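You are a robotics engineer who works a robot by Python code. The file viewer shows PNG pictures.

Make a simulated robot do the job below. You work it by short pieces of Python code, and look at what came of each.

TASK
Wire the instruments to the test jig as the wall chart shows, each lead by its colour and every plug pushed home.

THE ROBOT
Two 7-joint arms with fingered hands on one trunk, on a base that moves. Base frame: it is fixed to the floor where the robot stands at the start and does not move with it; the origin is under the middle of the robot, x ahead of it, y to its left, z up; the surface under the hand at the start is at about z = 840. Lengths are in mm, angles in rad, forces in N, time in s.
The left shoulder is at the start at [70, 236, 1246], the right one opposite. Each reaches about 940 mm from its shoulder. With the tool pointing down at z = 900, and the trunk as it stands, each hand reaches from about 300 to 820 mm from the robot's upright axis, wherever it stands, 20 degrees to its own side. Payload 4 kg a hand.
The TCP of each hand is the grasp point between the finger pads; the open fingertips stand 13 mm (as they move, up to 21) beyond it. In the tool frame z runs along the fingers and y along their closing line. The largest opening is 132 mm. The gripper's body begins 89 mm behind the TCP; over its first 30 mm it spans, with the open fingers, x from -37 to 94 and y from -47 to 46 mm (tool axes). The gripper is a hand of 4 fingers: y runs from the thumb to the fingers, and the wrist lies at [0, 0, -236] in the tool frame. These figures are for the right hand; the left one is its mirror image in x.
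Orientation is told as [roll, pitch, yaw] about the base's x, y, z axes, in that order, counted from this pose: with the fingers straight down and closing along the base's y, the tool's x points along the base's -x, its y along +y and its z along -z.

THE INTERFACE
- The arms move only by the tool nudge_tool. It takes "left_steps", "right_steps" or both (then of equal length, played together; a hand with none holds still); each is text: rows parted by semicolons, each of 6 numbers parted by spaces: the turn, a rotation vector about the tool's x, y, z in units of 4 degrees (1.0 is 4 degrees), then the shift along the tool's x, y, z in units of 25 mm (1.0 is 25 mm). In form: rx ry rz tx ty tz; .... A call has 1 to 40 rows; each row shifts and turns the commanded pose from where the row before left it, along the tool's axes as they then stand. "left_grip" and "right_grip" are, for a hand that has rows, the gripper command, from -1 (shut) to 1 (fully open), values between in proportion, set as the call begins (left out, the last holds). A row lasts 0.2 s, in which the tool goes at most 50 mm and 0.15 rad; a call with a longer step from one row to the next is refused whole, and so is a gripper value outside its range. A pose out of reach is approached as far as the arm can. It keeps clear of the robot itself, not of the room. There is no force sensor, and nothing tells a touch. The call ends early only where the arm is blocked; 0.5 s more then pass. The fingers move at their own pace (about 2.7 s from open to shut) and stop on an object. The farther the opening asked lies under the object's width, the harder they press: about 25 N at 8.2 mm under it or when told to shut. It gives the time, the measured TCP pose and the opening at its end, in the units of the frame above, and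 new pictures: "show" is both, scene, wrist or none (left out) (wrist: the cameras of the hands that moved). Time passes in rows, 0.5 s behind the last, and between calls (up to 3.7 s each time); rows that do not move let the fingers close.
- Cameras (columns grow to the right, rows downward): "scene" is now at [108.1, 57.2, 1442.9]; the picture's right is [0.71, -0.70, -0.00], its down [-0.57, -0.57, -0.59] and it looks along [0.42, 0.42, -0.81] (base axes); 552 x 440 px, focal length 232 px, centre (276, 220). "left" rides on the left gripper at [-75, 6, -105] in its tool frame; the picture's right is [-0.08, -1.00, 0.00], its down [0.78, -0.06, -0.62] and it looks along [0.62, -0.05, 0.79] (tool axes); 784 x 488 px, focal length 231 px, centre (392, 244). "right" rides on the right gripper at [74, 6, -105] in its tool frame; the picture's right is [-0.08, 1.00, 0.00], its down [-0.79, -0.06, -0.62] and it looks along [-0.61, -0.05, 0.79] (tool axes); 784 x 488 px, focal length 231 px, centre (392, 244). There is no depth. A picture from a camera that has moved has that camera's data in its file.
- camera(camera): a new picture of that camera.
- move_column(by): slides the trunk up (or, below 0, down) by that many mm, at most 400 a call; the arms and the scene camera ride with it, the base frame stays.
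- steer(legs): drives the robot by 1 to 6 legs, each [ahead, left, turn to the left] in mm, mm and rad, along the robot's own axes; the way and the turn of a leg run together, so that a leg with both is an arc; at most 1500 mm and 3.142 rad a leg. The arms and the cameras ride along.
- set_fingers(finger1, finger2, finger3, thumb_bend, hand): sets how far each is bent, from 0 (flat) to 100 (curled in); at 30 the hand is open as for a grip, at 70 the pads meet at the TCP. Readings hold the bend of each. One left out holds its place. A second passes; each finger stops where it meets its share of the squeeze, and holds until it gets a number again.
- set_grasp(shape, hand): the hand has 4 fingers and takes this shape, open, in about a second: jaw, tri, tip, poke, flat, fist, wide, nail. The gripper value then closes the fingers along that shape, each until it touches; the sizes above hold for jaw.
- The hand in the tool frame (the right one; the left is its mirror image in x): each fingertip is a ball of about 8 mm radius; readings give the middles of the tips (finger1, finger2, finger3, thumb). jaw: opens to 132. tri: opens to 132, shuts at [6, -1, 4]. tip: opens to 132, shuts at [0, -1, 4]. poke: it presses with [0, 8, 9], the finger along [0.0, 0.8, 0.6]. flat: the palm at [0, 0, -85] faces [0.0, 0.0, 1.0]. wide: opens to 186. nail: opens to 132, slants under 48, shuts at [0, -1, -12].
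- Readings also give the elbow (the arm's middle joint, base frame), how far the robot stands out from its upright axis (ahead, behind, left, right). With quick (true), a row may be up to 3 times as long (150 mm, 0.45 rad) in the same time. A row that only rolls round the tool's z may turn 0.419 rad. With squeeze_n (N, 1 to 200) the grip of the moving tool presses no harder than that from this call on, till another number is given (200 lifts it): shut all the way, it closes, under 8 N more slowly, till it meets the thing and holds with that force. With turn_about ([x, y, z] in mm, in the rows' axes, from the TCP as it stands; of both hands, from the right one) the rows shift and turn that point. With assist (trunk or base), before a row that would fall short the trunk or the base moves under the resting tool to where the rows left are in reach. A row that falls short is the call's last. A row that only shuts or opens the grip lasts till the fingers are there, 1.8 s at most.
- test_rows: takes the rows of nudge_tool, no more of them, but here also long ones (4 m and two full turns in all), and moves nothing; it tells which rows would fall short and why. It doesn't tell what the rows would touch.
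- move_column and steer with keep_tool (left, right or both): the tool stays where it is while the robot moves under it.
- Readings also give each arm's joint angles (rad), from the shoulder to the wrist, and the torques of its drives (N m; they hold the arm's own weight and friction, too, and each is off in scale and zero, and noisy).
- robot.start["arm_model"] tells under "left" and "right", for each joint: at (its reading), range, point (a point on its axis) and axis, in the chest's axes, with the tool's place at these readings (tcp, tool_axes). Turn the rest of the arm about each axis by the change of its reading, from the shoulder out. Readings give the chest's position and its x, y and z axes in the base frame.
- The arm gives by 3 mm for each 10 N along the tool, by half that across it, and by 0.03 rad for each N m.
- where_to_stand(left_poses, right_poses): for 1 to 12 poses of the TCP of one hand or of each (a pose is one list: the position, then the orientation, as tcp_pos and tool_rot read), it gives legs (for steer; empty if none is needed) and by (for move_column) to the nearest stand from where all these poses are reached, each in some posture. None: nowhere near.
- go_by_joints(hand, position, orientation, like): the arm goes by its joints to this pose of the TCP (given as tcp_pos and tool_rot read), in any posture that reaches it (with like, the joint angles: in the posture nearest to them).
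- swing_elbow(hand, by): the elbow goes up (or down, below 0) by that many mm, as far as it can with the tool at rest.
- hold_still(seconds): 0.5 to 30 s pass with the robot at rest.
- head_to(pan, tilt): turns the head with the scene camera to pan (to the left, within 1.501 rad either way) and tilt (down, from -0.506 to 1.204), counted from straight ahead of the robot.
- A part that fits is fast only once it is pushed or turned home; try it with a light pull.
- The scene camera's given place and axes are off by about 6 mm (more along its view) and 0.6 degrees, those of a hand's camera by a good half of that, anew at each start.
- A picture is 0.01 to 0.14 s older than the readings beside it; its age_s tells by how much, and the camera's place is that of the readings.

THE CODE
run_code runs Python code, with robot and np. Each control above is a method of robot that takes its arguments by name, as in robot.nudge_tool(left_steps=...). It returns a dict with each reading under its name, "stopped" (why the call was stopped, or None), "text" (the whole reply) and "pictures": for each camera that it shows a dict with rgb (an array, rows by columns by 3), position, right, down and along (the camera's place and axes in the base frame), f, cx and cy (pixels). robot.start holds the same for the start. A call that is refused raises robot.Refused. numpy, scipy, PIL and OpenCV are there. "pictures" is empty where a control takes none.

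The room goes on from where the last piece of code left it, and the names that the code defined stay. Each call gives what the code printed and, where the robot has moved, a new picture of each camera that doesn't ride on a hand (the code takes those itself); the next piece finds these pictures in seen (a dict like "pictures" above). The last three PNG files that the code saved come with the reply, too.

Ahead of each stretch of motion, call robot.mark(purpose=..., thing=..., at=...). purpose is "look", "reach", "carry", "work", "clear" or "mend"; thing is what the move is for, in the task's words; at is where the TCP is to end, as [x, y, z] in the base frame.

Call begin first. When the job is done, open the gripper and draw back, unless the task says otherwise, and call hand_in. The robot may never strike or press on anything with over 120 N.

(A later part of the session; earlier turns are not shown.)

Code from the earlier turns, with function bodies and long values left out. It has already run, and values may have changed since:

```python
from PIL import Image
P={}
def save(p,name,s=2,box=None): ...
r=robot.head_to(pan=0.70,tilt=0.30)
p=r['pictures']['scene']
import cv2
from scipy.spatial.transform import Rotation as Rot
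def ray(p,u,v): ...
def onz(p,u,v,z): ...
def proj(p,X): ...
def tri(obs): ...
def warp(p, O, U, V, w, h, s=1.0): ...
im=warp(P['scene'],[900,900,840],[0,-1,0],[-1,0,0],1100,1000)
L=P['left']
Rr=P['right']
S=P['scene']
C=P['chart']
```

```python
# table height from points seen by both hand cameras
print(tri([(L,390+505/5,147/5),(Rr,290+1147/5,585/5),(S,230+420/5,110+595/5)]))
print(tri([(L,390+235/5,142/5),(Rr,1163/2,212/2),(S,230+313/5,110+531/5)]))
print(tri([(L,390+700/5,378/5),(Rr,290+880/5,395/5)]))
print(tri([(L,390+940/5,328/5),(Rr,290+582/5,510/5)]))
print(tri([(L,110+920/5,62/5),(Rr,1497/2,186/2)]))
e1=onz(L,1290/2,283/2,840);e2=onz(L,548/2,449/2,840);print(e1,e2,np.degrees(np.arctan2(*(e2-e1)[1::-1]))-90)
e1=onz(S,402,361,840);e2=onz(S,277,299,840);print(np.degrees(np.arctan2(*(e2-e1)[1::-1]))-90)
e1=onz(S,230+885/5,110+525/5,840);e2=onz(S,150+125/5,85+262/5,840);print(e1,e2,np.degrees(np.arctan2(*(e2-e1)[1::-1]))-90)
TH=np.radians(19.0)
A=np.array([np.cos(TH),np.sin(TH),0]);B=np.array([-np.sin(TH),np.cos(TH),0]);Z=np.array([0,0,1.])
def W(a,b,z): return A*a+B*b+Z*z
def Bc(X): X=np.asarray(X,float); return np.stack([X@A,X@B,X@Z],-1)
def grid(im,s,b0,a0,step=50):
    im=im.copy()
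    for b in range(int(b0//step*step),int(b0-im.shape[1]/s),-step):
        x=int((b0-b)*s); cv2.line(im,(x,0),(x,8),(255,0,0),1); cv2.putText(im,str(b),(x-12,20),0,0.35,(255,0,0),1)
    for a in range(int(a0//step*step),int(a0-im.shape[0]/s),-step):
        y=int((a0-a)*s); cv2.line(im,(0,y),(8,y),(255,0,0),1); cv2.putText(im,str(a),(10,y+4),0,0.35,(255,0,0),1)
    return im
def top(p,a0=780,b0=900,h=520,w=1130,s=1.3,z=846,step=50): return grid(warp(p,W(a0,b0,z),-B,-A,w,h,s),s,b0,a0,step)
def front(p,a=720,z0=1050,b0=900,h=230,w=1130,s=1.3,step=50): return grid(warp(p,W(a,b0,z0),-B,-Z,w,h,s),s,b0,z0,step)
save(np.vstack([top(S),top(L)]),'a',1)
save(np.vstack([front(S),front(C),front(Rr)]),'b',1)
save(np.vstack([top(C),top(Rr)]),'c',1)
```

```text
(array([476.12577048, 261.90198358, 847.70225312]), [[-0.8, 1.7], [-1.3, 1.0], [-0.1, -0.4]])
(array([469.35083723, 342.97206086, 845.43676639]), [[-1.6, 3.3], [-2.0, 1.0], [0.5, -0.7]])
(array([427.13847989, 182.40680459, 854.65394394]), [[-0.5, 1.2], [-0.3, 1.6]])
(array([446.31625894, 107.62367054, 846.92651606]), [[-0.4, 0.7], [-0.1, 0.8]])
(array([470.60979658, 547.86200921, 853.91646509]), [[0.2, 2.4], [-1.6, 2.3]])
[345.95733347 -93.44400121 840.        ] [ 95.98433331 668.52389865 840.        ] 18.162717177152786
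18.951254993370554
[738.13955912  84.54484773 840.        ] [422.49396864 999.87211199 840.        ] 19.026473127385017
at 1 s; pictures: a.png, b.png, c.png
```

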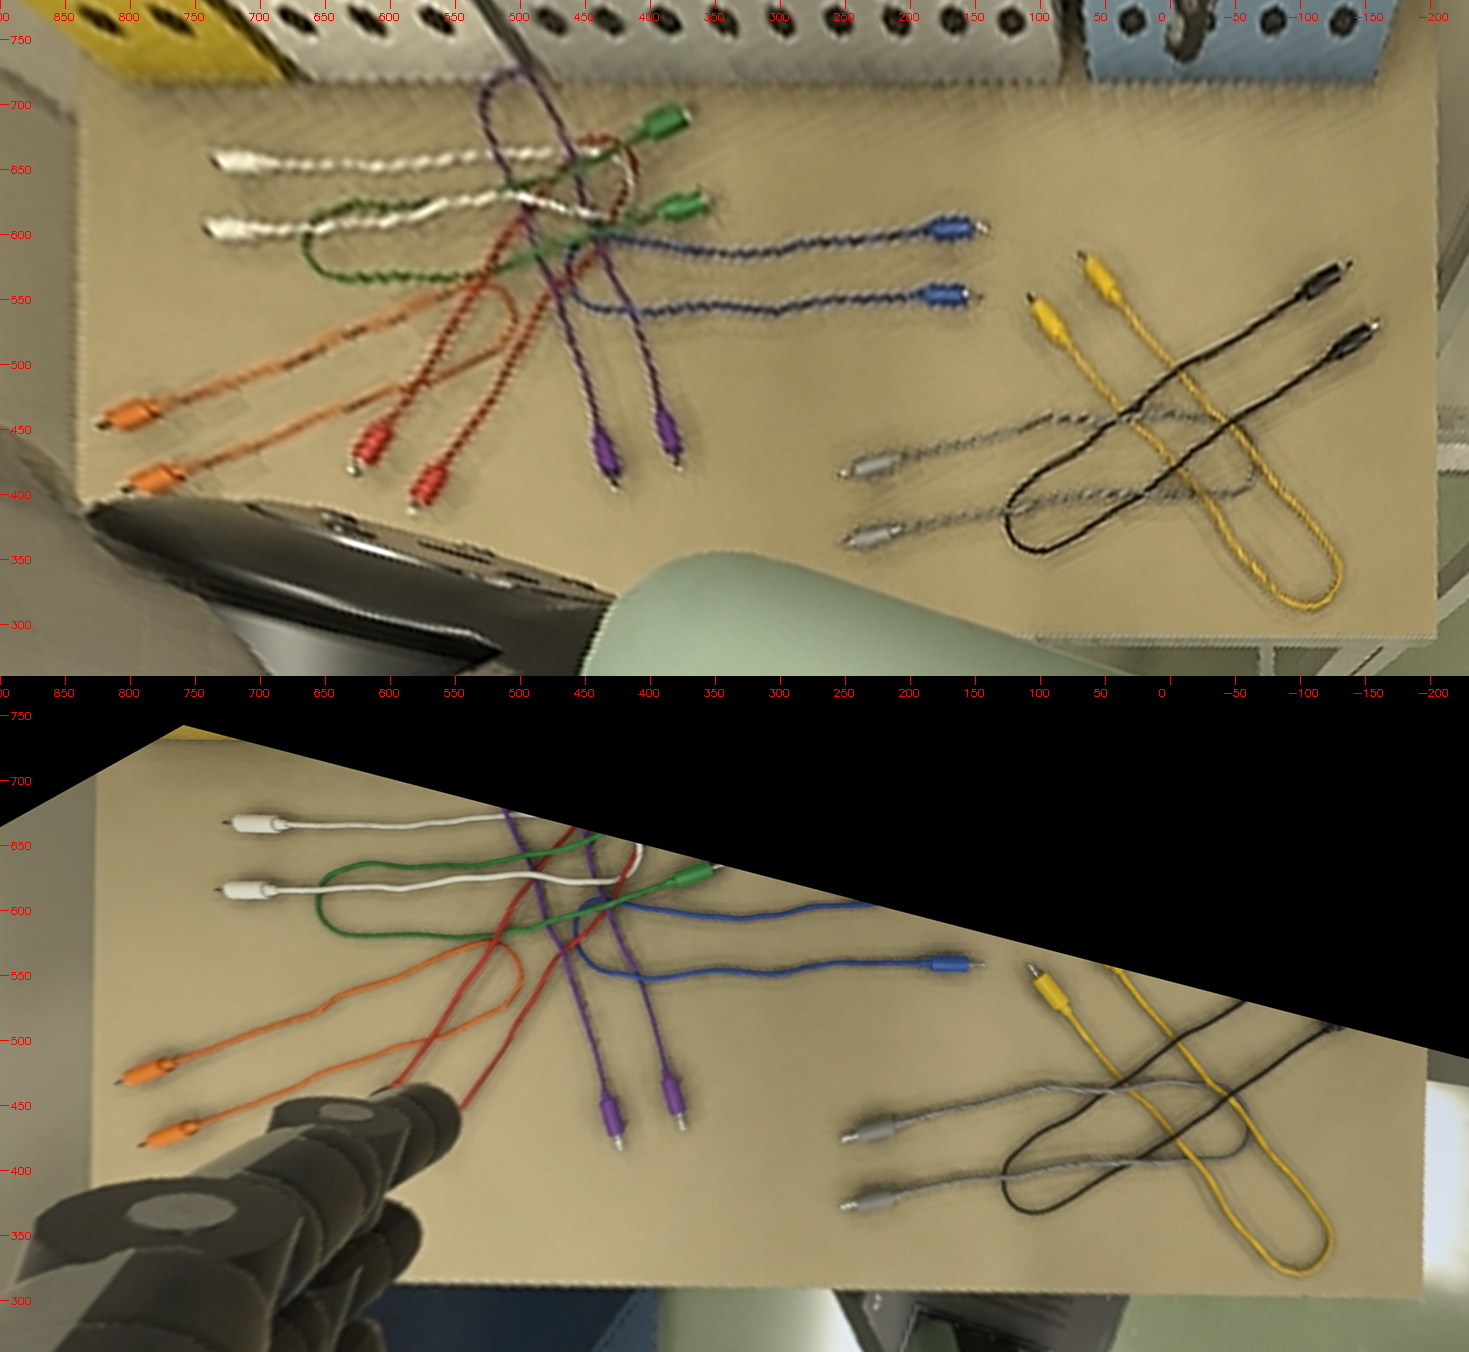

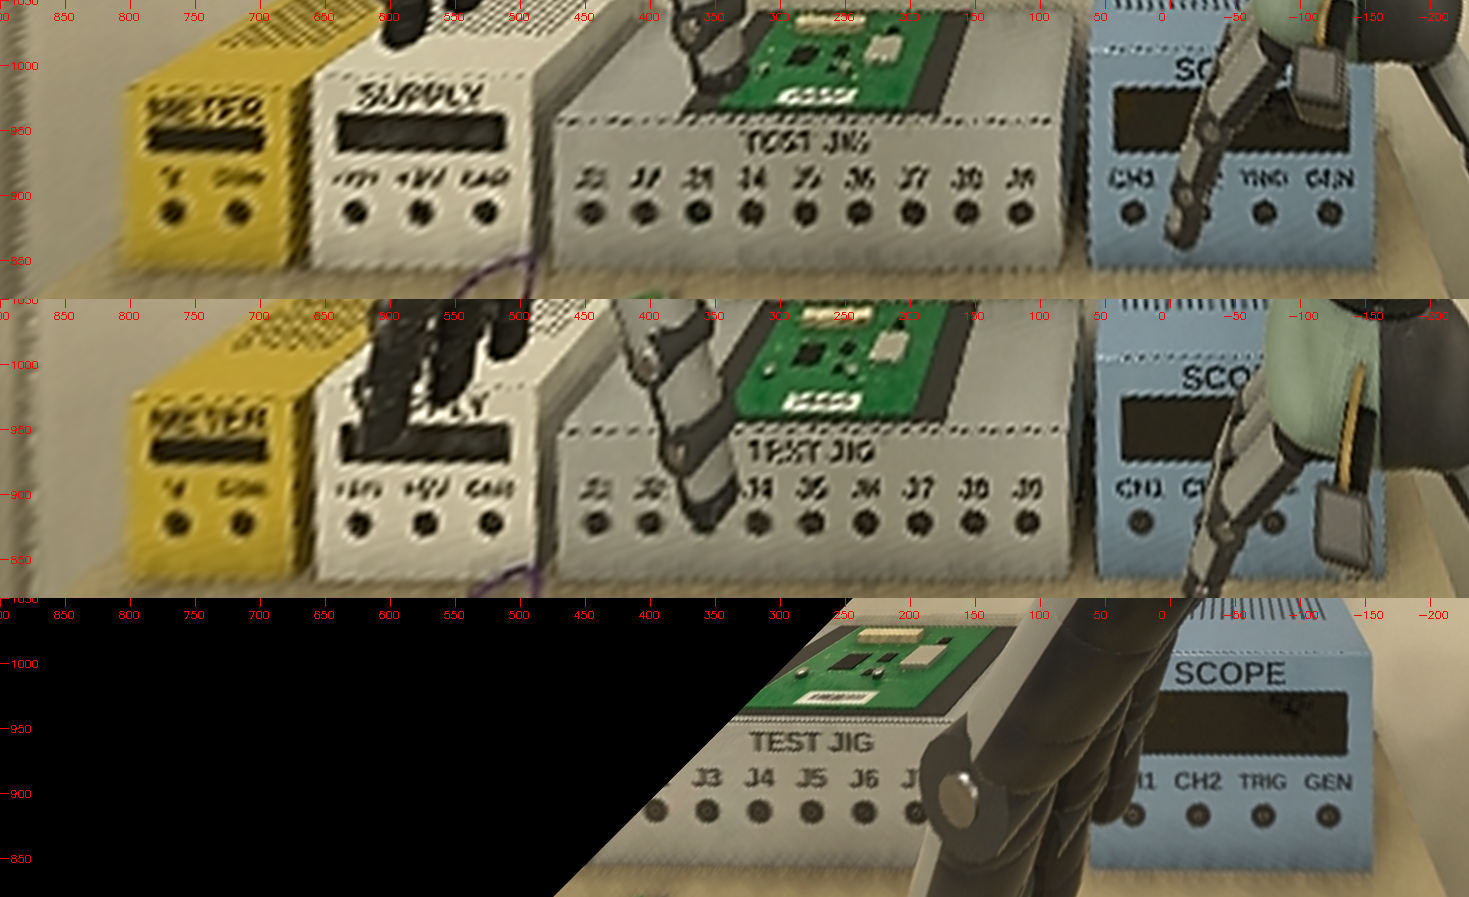

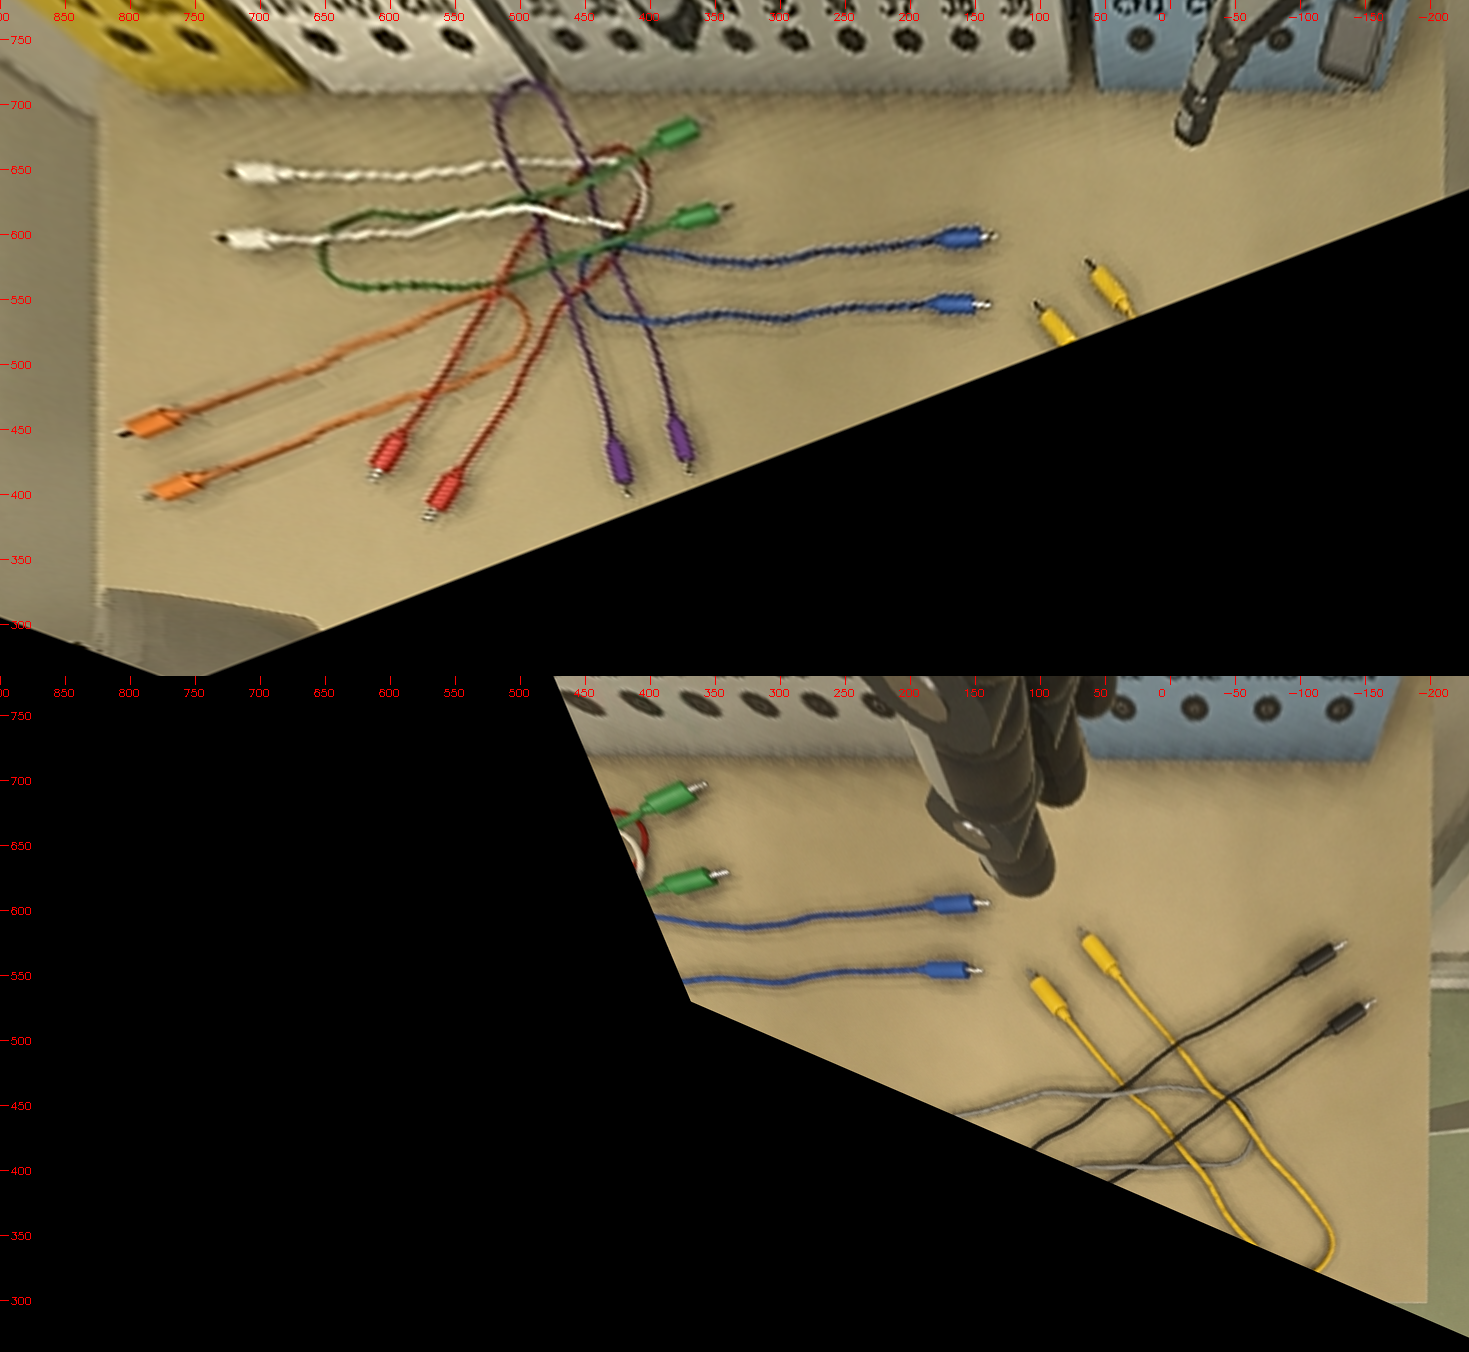

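```python
from scipy.optimize import least_squares
AM=robot.start['arm_model']
R0=np.diag([-1.,1,-1])
def rpy2R(r): return Rot.from_euler('xyz',r).as_matrix()@R0
def R2rpy(R): return Rot.from_matrix(R@R0.T).as_euler('xyz')
def rv(v):
    t=np.linalg.norm(v)
    if t<1e-12: return np.eye(3)
    k=v/t;K=np.array([[0,-k[2],k[1]],[k[2],0,-k[0]],[-k[1],k[0],0]]);return np.eye(3)+np.sin(t)*K+(1-np.cos(t))*K@K
MD={h:dict(at=np.array(m['at']),rng=np.array(m['range']),pt=np.array(m['point']),ax=np.array(m['axis'])/np.linalg.norm(m['axis'],axis=1)[:,None],tcp=np.array(m['tcp']),R=Rot.from_matrix(np.array(m['tool_axes']).T).as_matrix()) for h,m in AM.items()}
def fk(h,q,full=False):
    m=MD[h];R=np.eye(3);t=np.zeros(3);pts=[];axs=[]
    for i in range(7):
        pts.append(R@m['pt'][i]+t);axs.append(R@m['ax'][i])
        Ri=rv(m['ax'][i]*(q[i]-m['at'][i]));t=t+R@(m['pt'][i]-Ri@m['pt'][i]);R=R@Ri
    if full: return R@m['tcp']+t,R@m['R'],np.array(pts),np.array(axs)
    return R@m['tcp']+t,R@m['R']
def ik(h,p,R,q0,iters=60,mg=0.05,center=0.0):
    m=MD[h];q=np.array(q0,float);lo=m['rng'][:,0]+mg;hi=m['rng'][:,1]-mg;q=np.clip(q,lo,hi)
    mid=(lo+hi)/2;half=(hi-lo)/2
    for it in range(iters):
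        t,Rq,pts,axs=fk(h,q,True)
        e=np.r_[(p-t)/300,Rot.from_matrix(R@Rq.T).as_rotvec()]
        if np.linalg.norm(e)<1e-3 and (center==0 or it>25): break
        J=np.vstack([np.cross(axs,t-pts).T/300,axs.T])
        free=np.ones(7,bool)
        for _ in range(3):
            Jf=J*free;Ji=Jf.T@np.linalg.inv(Jf@Jf.T+1e-3*np.eye(6));dq=Ji@e
            if center and it<iters-8:
                g=-((q-mid)/half)**5*center*free;dq+=(np.eye(7)-Ji@Jf)@g
            bad=((q<=lo+1e-9)&(dq<0))|((q>=hi-1e-9)&(dq>0))
            if not (bad&free).any(): break
            free&=~bad
        n=np.abs(dq).max()
        if n>0.3:dq*=0.3/n
        q=np.clip(q+dq,lo,hi)
    t,Rq=fk(h,q);err=np.linalg.norm(np.r_[(p-t),300*Rot.from_matrix(R@Rq.T).as_rotvec()])
    return q,err
def toolR(h,yaw,tilt,roll=0):
    # bench frame; yaw of the pin from +a (deg), tilt back (deg)
    y=np.radians(yaw);t=np.radians(tilt);d=np.array([np.cos(y),np.sin(y),0])
    z=-Z*np.cos(t)+d*np.sin(t);x=d*np.cos(t)+Z*np.sin(t)
    if h=='right':x=-x
    R=np.stack([x,np.cross(z,x),z],1)
    return rv(d*np.radians(roll))@R
SOCK=dict(V=767,COM=716,P12=626,P5=576,GND=526,J1=443,J2=402,J3=361,J4=319,J5=278,J6=237,J7=196,J8=155,J9=114,CH1=28,CH2=-22,TRIG=-72,GEN=-122)
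PL=dict(white1=(661,712,90),white2=(608,718,90),orange1=(467,795,107),orange2=(418,775,107),red1=(437,611,150),red2=(404,567,150),purple1=(432,431,-167),purple2=(450,383,-167),green1=(686,387,-70),green2=(622,372,-75),blue1=(604,166,-87),blue2=(553,171,-90),yellow1=(567,54,40),yellow2=(535,94,40),black1=(562,-113,-57),black2=(517,-137,-57),grey1=(425,227,102),grey2=(370,228,102))
rng=np.random.default_rng(0)
def sols(h,p,R,n=8):
    m=MD[h];out=[]
    for k in range(n):
        q0=np.array([1.2,0.6,0,1.3,0,0.5,0.])+rng.uniform(-1,1,7)*[.6,.5,1.2,.4,1,1,2.8]
        q,e=ik(h,p,R,q0,center=0.3)
        if e<2:
            mgn=np.minimum(q-m['rng'][:,0],m['rng'][:,1]-q).min();out.append((round(mgn,2),np.round(q,2)))
    return sorted(out,key=lambda x:-x[0])
import time;t0=time.time()
for h in ['left','right']:
  for k in ['V','J1','J5','J9','GEN']:
    s=sols(h,np.array([700,SOCK[k],885])-[0,250,1246],toolR(h,0,28))
    print(h,k,s[:1],s[-1:])
print(time.time()-t0)
print(fk('left',robot.start['left_joint angles'],True)[2])
print(onz(S,162,136,840),Bc(tri([(S,95,0),(C,0,0)])[0]))
for u,v in [(100,0),(162,136)]:
    o,d=ray(S,u,v);o=Bc(o);d=Bc(d);print([np.round(o+d*(a-o[0])/d[0]) for a in (850,880,900)])
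```

```text
left V [(np.float64(0.55), array([ 1.39,  1.01, -1.56,  1.09, -0.91, -0.05,  0.06]))] [(np.float64(0.24), array([ 0.85,  0.79, -0.31,  0.96, -1.22, -0.66, -0.46]))]
left J1 [(np.float64(0.4), array([ 0.5 ,  0.  , -0.04,  1.55, -0.32, -1.56, -1.21]))] [(np.float64(0.39), array([ 0.52, -0.01, -0.21,  1.53,  0.58, -1.56, -1.94]))]
left J5 [(np.float64(0.34), array([ 1.51,  0.19, -1.74,  1.23, -1.12, -0.41,  0.99]))] [(np.float64(0.26), array([ 0.64, -0.14, -0.56,  1.33,  0.72, -1.52, -1.71]))]
left J9 [(np.float64(0.13), array([ 1.07, -0.27, -0.83,  0.75, -0.85, -1.23,  0.08]))] [(np.float64(0.08), array([ 0.84, -0.32, -0.7 ,  0.94,  0.01, -1.42, -0.82]))]
left GEN [] []
right V [] []
right J1 [] []
right J5 [(np.float64(0.35), array([ 1.53,  0.01, -1.79,  1.07, -1.12, -0.36,  1.04]))] [(np.float64(0.26), array([ 1.41,  0.03, -1.55,  1.04, -1.2 , -0.55,  0.89]))]
right J9 [(np.float64(0.36), array([ 1.47,  0.46, -1.66,  1.39, -1.11, -0.45,  0.85]))] [(np.float64(0.24), array([ 1.3 ,  0.46, -1.37,  1.36, -1.22, -0.61,  0.72]))]
right GEN [(np.float64(0.41), array([ 1.26,  0.9 , -1.33,  1.37, -1.05, -0.37,  0.31]))] [(np.float64(0.05), array([ 1.16, -0.35,  1.12,  1.29,  1.32, -0.79,  2.51]))]
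3.0083425045013428
[[ 66.7        160.1          0.7       ]
 [ 66.69996381 233.4          0.89999999]
 [ 48.76525235 292.33865736  84.86547381]
 [ 37.27427665 428.30100685 288.61877317]
 [304.20462259 346.27136477 249.93507845]
 [345.07001669 395.0374533  203.95716882]
 [345.31195115 395.15153589 148.95736471]]
[ 387.42044895 1049.31758293  840.        ] [  88.5756203   -59.1770329  1461.03054999]
[array([ 850., 1077., 1241.]), array([ 880., 1120., 1232.]), array([ 900., 1149., 1227.])]
[array([ 850., 1071.,  694.]), array([ 880., 1114.,  663.]), array([ 900., 1143.,  643.])]
at 1 s; pictures: none, as the robot has not moved
```

```python
robot.mark(purpose='reach',thing='yellow lead plug',at=W(567,54,848).tolist())
r=robot.set_grasp(shape='tip',hand='right')
print(r['text'])
r2=robot.head_to(pan=0.45,tilt=0.85)
p=robot.camera(camera='right')['pictures']['right'];save(p,'a',1.6)
```

```text
time_s: 2.3
left_tcp_pos: [353.3, 400.1, 1209.1]
left_tool_rot: [-0.003, 0.001, -0.001]
left_opening: 131.6
left_shape: jaw
left_bend: [30.0, 30.0, 30.0, 30.0]
left_fingertips: [[-23.4, 74.2, 4.9], [-0.2, 74.6, 4.4], [22.8, 74.9, 4.4], [-0.1, -76.2, 3.5]]
left_joint angles: [0.208, 2.539, 0.058, 2.135, -1.166, 0.941, -2.449]
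left_joint torques: [5.19, 6.84, 4.21, -5.47, 0.02, -0.05, -0.03]
left_elbow: [43.8, 431.5, 1532.9]
right_tcp_pos: [477.3, 86.4, 1105.0]
right_tool_rot: [-0.001, 0.0, -0.001]
right_opening: 131.9
right_shape: tip
right_bend: [4.0, 30.0, 4.0, 27.0]
right_fingertips: [[22.8, 100.4, -9.3], [0.6, 73.4, 4.9], [-23.5, 99.7, -9.7], [0.0, -76.0, 3.9]]
right_joint angles: [2.112, -0.052, -1.721, 1.45, -1.461, 0.557, 1.492]
right_joint torques: [13.25, 4.66, 5.9, -3.72, 0.01, -0.02, 0.05]
right_elbow: [367.4, -187.1, 1419.5]
trunk travel left (down, up): [-725.0, 215.0]
robot x, y, heading: [-2.0, 1.4, -0.001]
stands out: [523.0, 288.0, 512.0, 294.0]
chest position: [3.0, 1.8, 1245.7]
chest axes: [[1.0, 0.0, -0.0027], [0.0, 1.0, -0.0017], [0.0027, 0.0017, 1.0]]
head pan, tilt: [0.7, 0.298]
at 4 s; pictures: scene, a.png
```

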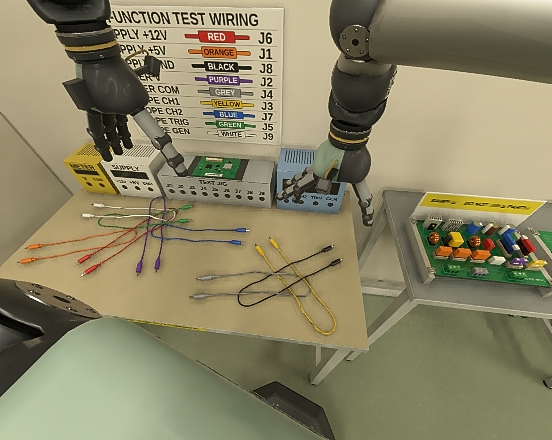

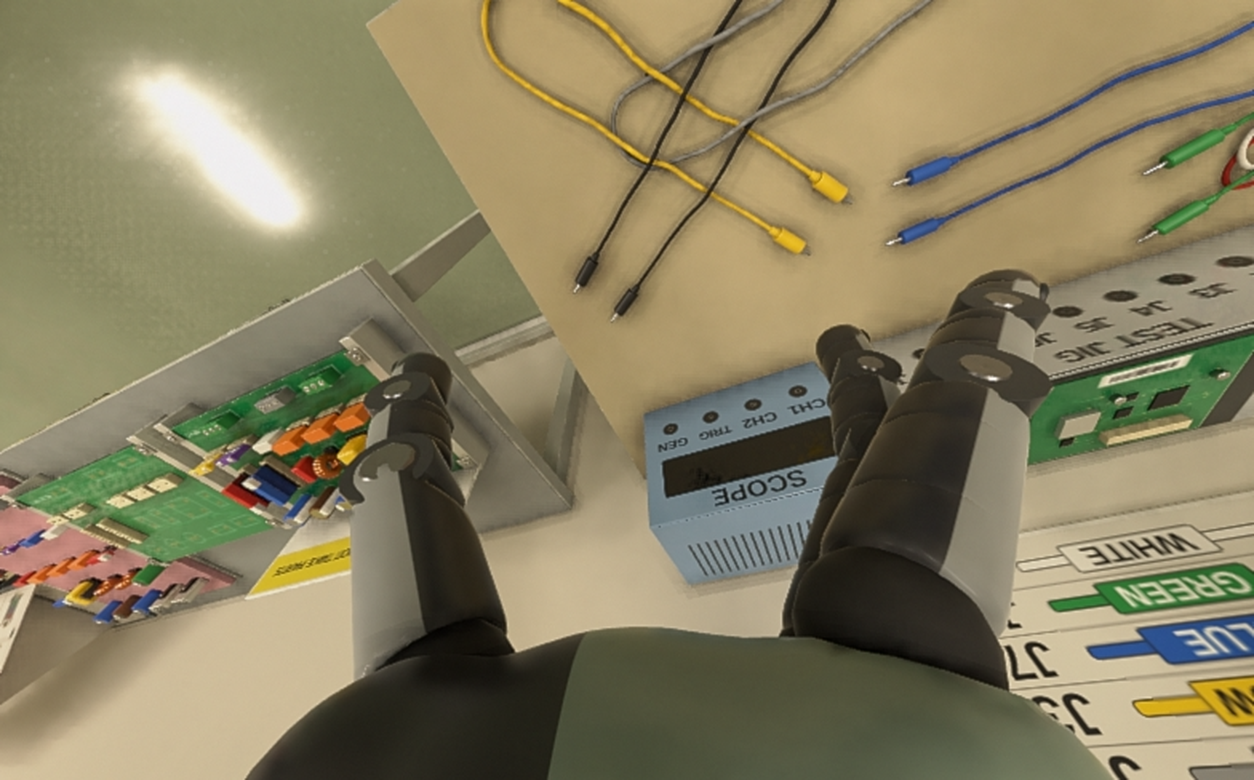

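```python
def inchest(p,R,st):
    a,b,hd,z=st;Rz=rv(Z*np.radians(hd))
    return Rz.T@(np.array(p,float)-[a,b,z]),Rz.T@R
def best(h,p,R,st,n=6):
    pc,Rc=inchest(p,R,st)
    w=pc-236*Rc[:,2];sh=MD[h]['pt'][1]
    if np.linalg.norm(w-sh)>720: return None
    s=sols(h,pc,Rc,n)
    return s[0] if s else None
stands=[(0,0,-19,1246),(0,0,0,1246),(0,150,0,1246),(0,300,0,1246),(0,300,20,1246)]
t0=time.time()
print(' '*10,stands)
for k,v in list(PL.items()):
    row=[]
    for st in stands:
        c=''
        for h in ['left','right']:
            s=best(h,[v[0],v[1],850],toolR(h,v[2],35),st)
            c+=(f'{h[0].upper()}{s[0]:.2f}/{s[1][6]:+.1f}' if s else '-').ljust(11)
        row.append(c)
    print(k.ljust(8),'|'.join(row))
for k in ['V','COM','P12','GND','J1','J3','J5','J7','J9','CH1','TRIG','GEN']:
    row=[]
    for st in stands:
        c=''
        for h in ['left','right']:
            s=best(h,[700,SOCK[k],887],toolR(h,0,35),st)
            c+=(f'{h[0].upper()}{s[0]:.2f}/{s[1][6]:+.1f}' if s else '-').ljust(11)
        row.append(c)
    print(k.ljust(8),'|'.join(row))
print(time.time()-t0)
```

```text
[(0, 0, -19, 1246), (0, 0, 0, 1246), (0, 150, 0, 1246), (0, 300, 0, 1246), (0, 300, 20, 1246)]
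white1   L0.49/+0.6 -          |-          -          |L0.43/+0.4 -          |L0.10/-1.9 -          |L0.20/+0.1 -          
white2   L0.58/-0.0 -          |L0.60/+0.4 -          |L0.21/-2.1 -          |L0.09/-0.0 -          |L0.30/+0.7 R0.07/+0.0 
orange1  L0.30/-2.2 -          |L0.48/-0.2 -          |L0.29/-2.4 -          |L0.05/+2.7 -          |L0.05/+2.5 -          
orange2  L0.25/-2.4 -          |L0.38/-0.2 -          |L0.05/+2.5 -          |-          -          |L0.05/+2.7 R0.08/-0.4 
red1     L0.40/-2.0 -          |L0.37/-1.8 -          |L0.14/-1.7 -          |-          -          |-          R0.30/-1.2 
red2     L0.42/-2.0 -          |-          -          |L0.05/-1.9 -          |L0.13/-2.6 -          |L0.05/-2.9 R0.47/-1.1 
purple1  L0.38/-1.3 -          |L0.20/-1.0 -          |L0.19/-2.2 -          |L0.29/-1.9 -          |L0.06/-2.0 R0.30/-1.9 
purple2  L0.34/-1.2 -          |L0.15/-0.8 -          |L0.22/-2.2 -          |L0.31/-1.9 -          |-          R0.30/-1.9 
green1   L0.44/-1.1 -          |L0.54/-1.0 -          |L0.61/-0.8 -          |L0.40/-0.8 -          |L0.19/-0.5 R0.17/-0.2 
green2   L0.55/-1.1 -          |L0.62/-1.0 -          |L0.64/-0.7 -          |L0.65/-0.5 -          |L0.43/-0.6 -          
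blue1    L0.40/-0.9 -          |L0.58/-0.8 -          |L0.71/-0.6 -          |L0.50/-0.7 -          |-          R0.05/+2.9 
blue2    L0.69/-0.8 -          |L0.47/-0.9 -          |L0.52/-0.7 -          |L0.63/-0.4 R0.05/+2.8 |L0.07/-0.5 -          
yellow1  L0.08/+2.6 R0.39/+0.1 |L0.08/+2.4 R0.66/+0.4 |L0.14/+0.1 R0.60/+0.1 |-          R0.63/-0.2 |-          R0.44/-0.3 
yellow2  L0.08/+2.8 R0.33/-0.0 |L0.06/-0.1 R0.66/+0.6 |L0.05/+0.2 R0.51/+0.3 |-          R0.51/-0.2 |-          R0.30/-0.3 
black1   L0.46/+0.0 R0.13/+0.3 |L0.57/-0.0 R0.05/+2.5 |L0.28/-0.2 R0.09/+0.1 |-          R0.11/+2.0 |-          R0.17/+2.8 
black2   L0.53/+0.2 R0.05/+0.1 |L0.59/+0.1 -          |L0.25/-0.1 R0.08/+2.5 |-          -          |-          R0.32/+2.1 
grey1    L0.09/-2.8 -          |L0.07/-2.9 R0.45/-0.5 |L0.06/-2.9 R0.57/-0.5 |-          R0.56/-0.7 |-          R0.33/-0.8 
grey2    L0.11/-2.6 R0.09/-0.6 |L0.14/-2.8 R0.47/-0.4 |L0.09/-2.7 R0.54/-0.5 |-          R0.36/-0.7 |-          R0.17/-0.7 
V        -          -          |-          -          |L0.65/-0.2 -          |L0.68/+0.2 -          |L0.66/+0.0 -          
COM      L0.44/-0.2 -          |-          -          |L0.68/-0.1 -          |L0.58/+0.2 -          |L0.65/+0.1 -          
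P12      L0.94/+0.1 -          |L0.67/-0.2 -          |L0.52/-0.1 -          |L0.58/+0.4 -          |L0.66/+0.4 R0.10/-0.1 
GND      L0.59/+0.6 -          |L0.75/+0.1 -          |L0.62/+0.3 -          |L0.44/+0.5 -          |L0.58/+0.5 R0.27/-1.2 
J1       L0.86/+0.3 -          |L0.71/+0.2 -          |L0.58/+0.5 -          |L0.47/+0.8 R0.16/+0.6 |L0.43/+0.3 R0.46/-1.4 
J3       L0.72/+0.4 -          |L0.51/+0.2 -          |L0.52/+0.7 -          |L0.43/+1.0 R0.38/+0.3 |L0.23/-0.1 R0.43/-1.4 
J5       L0.38/-1.4 -          |L0.48/+0.4 -          |L0.53/+1.0 R0.21/+0.4 |L0.31/+0.5 R0.48/-0.1 |-          R0.43/-0.5 
J7       L0.46/-1.2 -          |L0.45/-1.2 -          |L0.36/-1.5 R0.38/+1.2 |L0.28/+0.8 R0.45/+0.9 |-          R0.46/-0.8 
J9       L0.46/-0.6 -          |L0.55/-0.3 R0.25/+0.7 |L0.41/+1.1 R0.49/-0.2 |L0.06/-0.3 R0.54/-0.6 |-          R0.47/-1.9 
CH1      L0.31/+1.2 -          |L0.47/-0.4 R0.39/+0.3 |L0.21/+0.8 R0.43/+0.9 |-          R0.41/-1.4 |-          R0.43/+0.5 
TRIG     L0.44/-0.6 R0.24/+0.8 |L0.32/-0.5 R0.46/-1.0 |-          R0.40/-1.6 |-          R0.49/-1.0 |-          R0.73/+0.4 
GEN      L0.47/-1.4 R0.40/+0.5 |L0.24/+0.5 R0.56/-0.3 |-          R0.49/-0.9 |-          R0.62/+0.2 |-          R0.81/+0.3 
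71.66787838935852
at 4 s; pictures: none, as the robot has not moved
```

```python
def fkN(h,Q):
    m=MD[h];N=len(Q);R=np.tile(np.eye(3),(N,1,1));t=np.zeros((N,3));pts=[];axs=[]
    for i in range(7):
        k=m['ax'][i];K=np.array([[0,-k[2],k[1]],[k[2],0,-k[0]],[-k[1],k[0],0]]);d=Q[:,i]-m['at'][i]
        pts.append(R@m['pt'][i]+t);axs.append(R@k)
        Ri=np.eye(3)+np.sin(d)[:,None,None]*K+(1-np.cos(d))[:,None,None]*(K@K)
        t=t+(R@(m['pt'][i]-Ri@m['pt'][i])[...,None])[...,0];R=R@Ri
    return R@m['tcp']+t,R@m['R'],np.stack(pts,1),np.stack(axs,1)
def ikN(h,p,R,Q,iters=50,center=0.25,mg=0.03):
    m=MD[h];lo=m['rng'][:,0]+mg;hi=m['rng'][:,1]-mg;Q=np.clip(Q,lo,hi)
    for it in range(iters):
        t,Rq,pts,axs=fkN(h,Q)
        e=np.concatenate([(p-t)/300,Rot.from_matrix(R@Rq.transpose(0,2,1)).as_rotvec()],1)
        J=np.concatenate([np.cross(axs,t[:,None]-pts)/300,axs],2).transpose(0,2,1)
        g=(np.exp(-(Q-lo)/0.25)-np.exp(-(hi-Q)/0.25))*center*(it<iters-6)
        free=np.ones_like(Q)
        for _ in range(2):
            Jf=J*free[:,None,:];Ji=Jf.transpose(0,2,1)@np.linalg.inv(Jf@Jf.transpose(0,2,1)+1e-3*np.eye(6))
            gg=g*free
            dq=(Ji@(e-(Jf@gg[...,None])[...,0])[...,None])[...,0]+gg
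            free=free*~(((Q<=lo+1e-9)&(dq<0))|((Q>=hi-1e-9)&(dq>0)))
        n=np.abs(dq).max(1,keepdims=True);Q=np.clip(Q+dq*np.minimum(1,0.4/(n+1e-12)),lo,hi)
    t,Rq,pts,_=fkN(h,Q)
    err=np.linalg.norm(np.concatenate([p-t,300*Rot.from_matrix(R@Rq.transpose(0,2,1)).as_rotvec()],1),axis=1)
    mgn=np.minimum(Q-m['rng'][:,0],m['rng'][:,1]-Q).min(1)
    return Q,err,mgn,pts
def seeds(n): return np.array([1.2,0.6,-0.8,1.3,0,0,0.])+rng.uniform(-1,1,(n,7))*[.8,.7,1.2,.4,1.2,1.4,2.8]
def bestN(h,poses,st,n=24):
    pr=[inchest(p,R,st) for p,R in poses]
    p=np.repeat([x[0] for x in pr],n,0);R=np.repeat([x[1] for x in pr],n,0)
    Q,err,mgn,pts=ikN(h,p,R,seeds(len(p)))
    sc=np.where((err<2)&(pts[:,3,2]+st[3]>960),mgn,-1).reshape(-1,n);i=sc.argmax(1)
    return sc.max(1),Q.reshape(-1,n,7)[np.arange(len(i)),i]
def table(stands,tilt=35):
    names=list(PL)+list(SOCK);cols=[]
    for st in stands:
        for h in ['left','right']:
            poses=[([v[0],v[1],850],toolR(h,v[2],tilt)) for v in PL.values()]+[([700,b,887],toolR(h,0,tilt)) for b in SOCK.values()]
            sc,Q=bestN(h,poses,st)
            cols.append([(f'{h[0].upper()}{s:.2f}/{q[6]:+.1f}' if s>0 else '-').ljust(11)+('|' if h=='right' else '') for s,q in zip(sc,Q)])
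    print(stands)
    for i,k in enumerate(names): print(k.ljust(8),''.join(c[i] for c in cols))
t0=time.time()
table([(0,0,-19,1246),(20,40,-5,1246),(0,70,-15,1246),(0,300,0,1246),(40,330,30,1246)])
print(time.time()-t0)
```

```text
[(0, 0, -19, 1246), (20, 40, -5, 1246), (0, 70, -15, 1246), (0, 300, 0, 1246), (40, 330, 30, 1246)]
white1   L0.69/-0.8 -          |L0.65/-0.9 -          |L0.57/-1.0 -          |L0.19/+0.1 -          |L0.03/+0.2 R0.62/-0.3 |
white2   L0.65/-1.1 -          |L0.54/+0.6 -          |L0.45/-1.0 -          |L0.09/+0.1 -          |L0.26/-0.2 R0.67/-0.2 |
orange1  L0.56/-1.1 -          |L0.40/-2.4 -          |L0.43/-2.5 -          |L0.03/+2.7 -          |L0.07/+2.6 R0.43/-0.4 |
orange2  L0.63/+2.1 -          |L0.41/-2.6 -          |L0.38/-2.6 -          |L0.03/+2.9 -          |L0.08/+2.7 R0.49/-0.3 |
red1     L0.57/-2.1 -          |L0.46/-2.0 -          |L0.06/-2.9 -          |L0.08/-2.8 -          |-          R0.62/-0.8 |
red2     L0.59/-2.1 -          |L0.32/-2.1 -          |L0.45/-2.1 -          |L0.13/-2.6 -          |-          R0.65/-0.8 |
purple1  L0.32/-1.3 -          |L0.24/-1.1 -          |L0.28/-1.2 -          |L0.32/-1.9 -          |-          R0.40/-1.6 |
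purple2  L0.29/-1.2 -          |L0.12/-2.4 -          |L0.24/-1.1 -          |L0.31/-1.8 -          |-          R0.36/-1.7 |
green1   L0.62/-1.0 -          |L0.67/-0.9 -          |L0.69/-0.8 -          |L0.76/-0.5 -          |-          -          |
green2   L0.61/-1.0 -          |L0.66/-0.9 -          |L0.69/-0.8 -          |L0.75/-0.4 -          |L0.21/-0.6 R0.03/+3.0 |
blue1    L0.69/-0.8 -          |L0.71/-0.7 -          |L0.74/-0.6 -          |L0.54/-0.5 R0.03/+2.6 |-          -          |
blue2    L0.70/-0.8 -          |L0.71/-0.7 -          |L0.70/-0.7 -          |L0.63/-0.5 R0.03/+2.8 |-          R0.04/-3.0 |
yellow1  L0.13/+2.7 R0.40/+0.0 |L0.13/+2.5 R0.71/+0.4 |L0.13/+2.6 R0.65/+0.2 |-          R0.63/-0.2 |-          R0.33/+0.1 |
yellow2  L0.11/+2.8 R0.33/+0.1 |L0.14/+2.7 R0.67/+0.5 |L0.13/+2.7 R0.59/+0.2 |-          R0.51/-0.2 |-          R0.20/-0.5 |
black1   L0.61/+0.2 R0.14/+0.2 |L0.72/+0.2 R0.12/+2.6 |L0.74/+0.3 R0.12/+0.0 |-          R0.29/-0.4 |-          R0.35/+1.9 |
black2   L0.53/+0.3 R0.05/+0.1 |L0.66/+0.4 R0.13/+2.7 |L0.73/+0.5 R0.14/+2.5 |-          R0.29/-0.6 |-          R0.27/+1.7 |
grey1    L0.09/-2.8 -          |L0.13/-2.8 R0.46/-0.4 |L0.13/-2.7 R0.30/-0.6 |-          R0.57/-0.7 |-          R0.15/-0.9 |
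grey2    L0.11/-2.6 R0.08/-0.5 |L0.17/-2.6 R0.48/-0.4 |L0.16/-2.5 R0.36/-0.5 |-          R0.40/-0.7 |-          -          |
V        -          -          |L0.43/-2.3 -          |L0.66/-2.2 -          |L0.76/+0.2 -          |L0.67/+0.1 -          |
COM      L0.51/-2.2 -          |L0.74/-1.8 -          |L0.85/-0.1 -          |L0.74/+0.3 -          |L0.64/+0.2 R0.22/+0.1 |
P12      L0.95/+0.1 -          |L0.81/+0.0 -          |L0.84/+0.1 -          |L0.69/+0.5 -          |L0.54/+0.3 R0.42/+0.3 |
P5       L0.92/+0.1 -          |L0.77/+0.1 -          |L0.83/+0.2 -          |L0.65/+0.6 -          |L0.47/+0.3 R0.35/-0.4 |
GND      L0.91/+0.2 -          |L0.78/+0.2 -          |L0.80/+0.3 -          |L0.59/+0.7 -          |L0.38/+0.3 R0.32/-0.5 |
J1       L0.86/+0.3 -          |L0.74/+0.4 -          |L0.75/+0.4 -          |L0.55/-0.5 R0.18/+0.1 |L0.21/+0.3 R0.31/-0.7 |
J2       L0.79/+0.4 -          |L0.72/+0.5 -          |L0.69/+0.5 -          |L0.53/-0.4 R0.28/+0.3 |L0.12/+0.2 R0.31/-0.9 |
J3       L0.74/+0.4 -          |L0.68/+0.6 -          |L0.65/+0.6 -          |L0.51/-0.3 R0.37/+1.1 |L0.03/-0.0 R0.27/+1.7 |
J4       L0.69/+0.5 -          |L0.64/+0.7 -          |L0.61/+0.7 -          |L0.45/-0.4 R0.43/+1.1 |-          R0.27/+1.6 |
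J5       L0.66/+0.6 -          |L0.58/+0.8 -          |L0.57/+0.8 -          |L0.45/+0.2 R0.48/-0.1 |-          R0.29/+1.5 |
J6       L0.59/+0.7 -          |L0.54/+0.9 -          |L0.52/+1.0 -          |L0.39/+0.4 R0.51/-0.3 |-          R0.32/+1.3 |
J7       L0.55/+0.9 -          |L0.53/+1.0 R0.05/-0.1 |L0.45/+1.0 -          |L0.29/+0.6 R0.53/-0.4 |-          R0.39/+1.2 |
J8       L0.49/+1.0 -          |L0.50/+1.1 R0.16/+0.1 |L0.45/+1.2 -          |L0.18/+0.1 R0.54/+0.9 |-          R0.39/+1.0 |
J9       L0.45/+1.1 -          |L0.46/+1.2 R0.27/+0.6 |L0.42/+1.3 R0.09/-0.1 |L0.06/-0.2 R0.57/+0.9 |-          R0.39/+0.8 |
CH1      L0.40/+1.3 R0.03/-0.2 |L0.49/-0.3 R0.43/+1.1 |L0.47/-0.2 R0.31/+0.3 |-          R0.64/+0.7 |-          R0.43/+0.6 |
CH2      L0.38/+1.4 R0.16/+0.1 |L0.44/+0.0 R0.48/+1.1 |L0.48/-0.1 R0.43/+0.5 |-          R0.66/+0.5 |-          R0.50/+0.4 |
TRIG     L0.44/-0.2 R0.28/+0.4 |L0.36/+0.0 R0.52/+1.0 |L0.47/-0.3 R0.52/+0.7 |-          R0.71/+0.4 |-          R0.58/+0.4 |
GEN      L0.46/-0.0 R0.40/+0.4 |L0.26/+0.3 R0.55/+0.9 |L0.39/+0.3 R0.62/+0.7 |-          R0.74/+0.3 |-          R0.57/+0.4 |
10.550995588302612
at 4 s; pictures: none, as the robot has not moved
```

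```python
BW=np.stack([A,B,Z],1)   # bench -> base
last={}
def upd(r):
    last.update({k:v for k,v in r.items() if k not in('pictures',)}); return r
def pose(h,r=None):
    r=r or last
    return BW.T@np.array(r[h+'_tcp_pos']),BW.T@rpy2R(r[h+'_tool_rot'])
def ytr(h,R):
    # yaw, tilt, roll (deg) of a tool orientation
    f=lambda x:Rot.from_matrix(toolR(h,*x)@R.T).as_rotvec()
    xx=R[:,0]*(1 if h=='left' else -1)
    s=least_squares(f,[np.degrees(np.arctan2(xx[1],xx[0])),10,0]);return s.x
def rows_from(p0,R0_,path):
    out=[];p,R=p0,R0_
    for p1,R1 in path:
        t=R.T@(p1-p)/25;w=np.degrees(Rot.from_matrix(R.T@R1).as_rotvec())/4
        out.append(' '.join(f'{x:.4f}' for x in np.r_[w,t]));p,R=p1,R1
    return out
def mkpath(h,wps,vmax=42,wmax=0.135,blend=0.3,slow_end=True):
    # wps: rows of (a,b,z,yaw,tilt,roll); corners rounded; gives list of poses
    wps=np.array(wps,float);pts=[wps[0]]
    for i in range(1,len(wps)-1):
        l0=np.linalg.norm(wps[i,:3]-wps[i-1,:3])+1e-6;l1=np.linalg.norm(wps[i+1,:3]-wps[i,:3])+1e-6;d=min(blend*l0,blend*l1,60)
        p0=wps[i]+(wps[i-1]-wps[i])*d/l0;p2=wps[i]+(wps[i+1]-wps[i])*d/l1
        pts+=list(np.linspace(pts[-1],p0,30)[1:])
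        for s in np.linspace(0,1,12)[1:]: pts.append((1-s)**2*p0+2*s*(1-s)*wps[i]+s*s*p2)
    pts+=list(np.linspace(pts[-1],wps[-1],30)[1:]);pts=np.array(pts)
    Rs=[toolR(h,*x[3:]) for x in pts]
    c=[0]
    for i in range(1,len(pts)):
        c.append(c[-1]+1e-6+max(np.linalg.norm(pts[i,:3]-pts[i-1,:3])/vmax,Rot.from_matrix(Rs[i-1].T@Rs[i]).magnitude()/wmax))
    c=np.array(c);n=max(1,int(np.ceil(c[-1]+(1.0 if slow_end and c[-1]>1.5 else 0))))
    w=np.ones(n)
    if slow_end and n>2: w[0]=0.6;w[-1]=0.45
    s=np.cumsum(w)/w.sum()*c[-1]
    X=np.stack([np.interp(s,c,pts[:,k]) for k in range(6)],1)
    return [(x[:3],toolR(h,*x[3:])) for x in X],X
def cur(h,near=None):
    p,R=pose(h);e=ytr(h,R)
    if near is not None: e[0]+=360*np.round((near-e[0])/360)
    return np.r_[p,e]
def test(h,wps,yaw0=None,**k):
    path,X=mkpath(h,[cur(h,yaw0)]+list(wps),**k);rows=rows_from(*pose(h),path)
    print(len(rows),'rows')
    if len(rows)>40:
        idx=np.unique(np.round(np.linspace(0,len(path)-1,40)).astype(int));rows=rows_from(*pose(h),[path[i] for i in idx])
    r=robot.test_rows(**{h+'_steps':'; '.join(rows)});print(r['text']);return r
def status(h):
    print(h,'t',last['time_s'],'pose',np.round(cur(h),1),'open',last[h+'_opening'],'q',np.round(last[h+'_joint angles'],2),'elbow',np.round(Bc(last[h+'_elbow'])),'stopped',last['stopped'])
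    print('   tips',last[h+'_fingertips'],'tq',last[h+'_joint torques'])
def go(h,wps,yaw0=None,grip=None,extra={},quiet=False,**k):
    path,X=mkpath(h,[cur(h,yaw0)]+list(wps),**k);rows=rows_from(*pose(h),path)
    for i in range(0,len(rows),40):
        kw={h+'_steps':'; '.join(rows[i:i+40])}
        if grip is not None and i==0: kw[h+'_grip']=grip/66-1
        r=upd(robot.nudge_tool(**kw,**extra))
        if r['stopped']: print(r['stopped']);break
    if not quiet: status(h)
    return r
HIST=[]
def snap(c):
    r=robot.camera(camera=c);p=dict(r['pictures'][c])
    if c!='scene': p['tp'],p['tR']=pose(c);p['tips']=np.array(last[c+'_fingertips'])
    p['cam']=c;p['id']=len(HIST);HIST.append(p);return p
robot.mark(purpose='reach',thing='yellow lead plug',at=W(567,54,848).tolist())
r=upd(robot.steer(legs=[[-21,65,0.07]]));print(r['text'])
print(cur('right'),cur('left'))
d=np.array([np.cos(np.radians(40)),np.sin(np.radians(40)),0])
hov=np.r_[np.array([567,54,847])-d*25+Z*65,40,35,0]
test('right',[hov]);
```

```text
time_s: 5.3
left_tcp_pos: [300.3, 488.4, 1209.4]
left_tool_rot: [-0.005, 0.0, 0.069]
left_opening: 131.6
left_shape: jaw
left_bend: [30.0, 30.0, 30.0, 30.0]
left_fingertips: [[-23.4, 74.2, 4.9], [-0.2, 74.6, 4.4], [22.8, 74.9, 4.4], [-0.1, -76.2, 3.5]]
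left_joint angles: [0.206, 2.539, 0.059, 2.135, -1.166, 0.941, -2.445]
left_joint torques: [4.85, 7.21, 4.35, -5.07, 0.09, 0.06, -0.02]
left_elbow: [-10.7, 497.5, 1534.2]
right_tcp_pos: [445.3, 184.7, 1106.0]
right_tool_rot: [-0.003, -0.001, 0.07]
right_opening: 131.8
right_shape: tip
right_bend: [1.0, 30.0, 1.0, 30.0]
right_fingertips: [[23.2, 101.7, -11.8], [0.6, 73.4, 4.9], [-23.0, 101.6, -10.5], [0.0, -76.0, 3.9]]
right_joint angles: [2.112, -0.051, -1.721, 1.452, -1.463, 0.555, 1.492]
right_joint torques: [12.92, 5.03, 5.86, -3.64, 0.04, -0.11, 0.02]
right_elbow: [354.6, -95.5, 1421.4]
trunk travel left (down, up): [-725.0, 215.0]
robot x, y, heading: [-23.1, 63.6, 0.071]
stands out: [522.0, 288.0, 515.0, 292.0]
chest position: [-21.9, 68.8, 1245.2]
chest axes: [[0.9976, 0.069, -0.002], [-0.069, 0.9976, -0.0036], [0.0017, 0.0037, 1.0]]
head pan, tilt: [0.452, 0.848]
[ 4.81171860e+02  2.96617817e+01  1.10600000e+03 -1.49894673e+01
  5.72960954e-02 -1.71887254e-01] [4.42946715e+02 3.64023156e+02 1.20940000e+03 1.64953409e+02
 1.58742987e-07 2.86478902e-01]
10 rows
every row is in reach
right fingertips at the last pose, as now bent (base frame): [[405.0, 244.0, 908.0], [443.0, 253.0, 908.0], [424.0, 276.0, 934.0], [571.0, 175.0, 909.0]]
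at 5 s; pictures: scene
```

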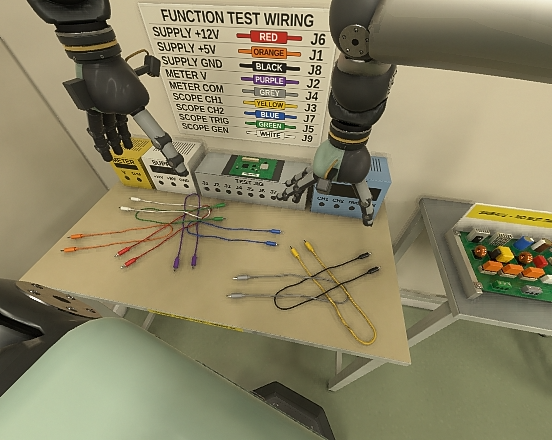

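```python
np.set_printoptions(suppress=True,precision=2,linewidth=170)
s1=snap('scene');r1=snap('right');l1=snap('left')
save(s1,'a',5,(130,0,340,150))
im=np.vstack([warp(s1,W(292,600,860),-B,-Z,600,70,2.2),warp(l1,W(340,600,840),-B,-A,600,70,2.2)]);save(im,'b',1)
robot.mark(purpose='reach',thing='yellow lead plug',at=W(*hov[:3]).tolist())
go('right',[hov],grip=24)
r2=snap('right');save(r2,'c',2)
```

```text
right t 8.5 pose [546.3  37.5 910.7  40.   35.    0.1] open 25.2 q [ 1.78  0.22 -2.07  1.83 -0.58 -0.26  0.57] elbow [ 318. -315. 1303.] stopped None
   tips [[22.6, 100.8, -10.1], [0.1, 18.8, 5.2], [-22.8, 100.9, -9.8], [0.3, -22.2, 3.3]] tq [14.67, 0.26, 7.81, -1.32, 0.87, -0.34, 0.1]
at 9 s; pictures: scene, a.png, b.png, c.png
```

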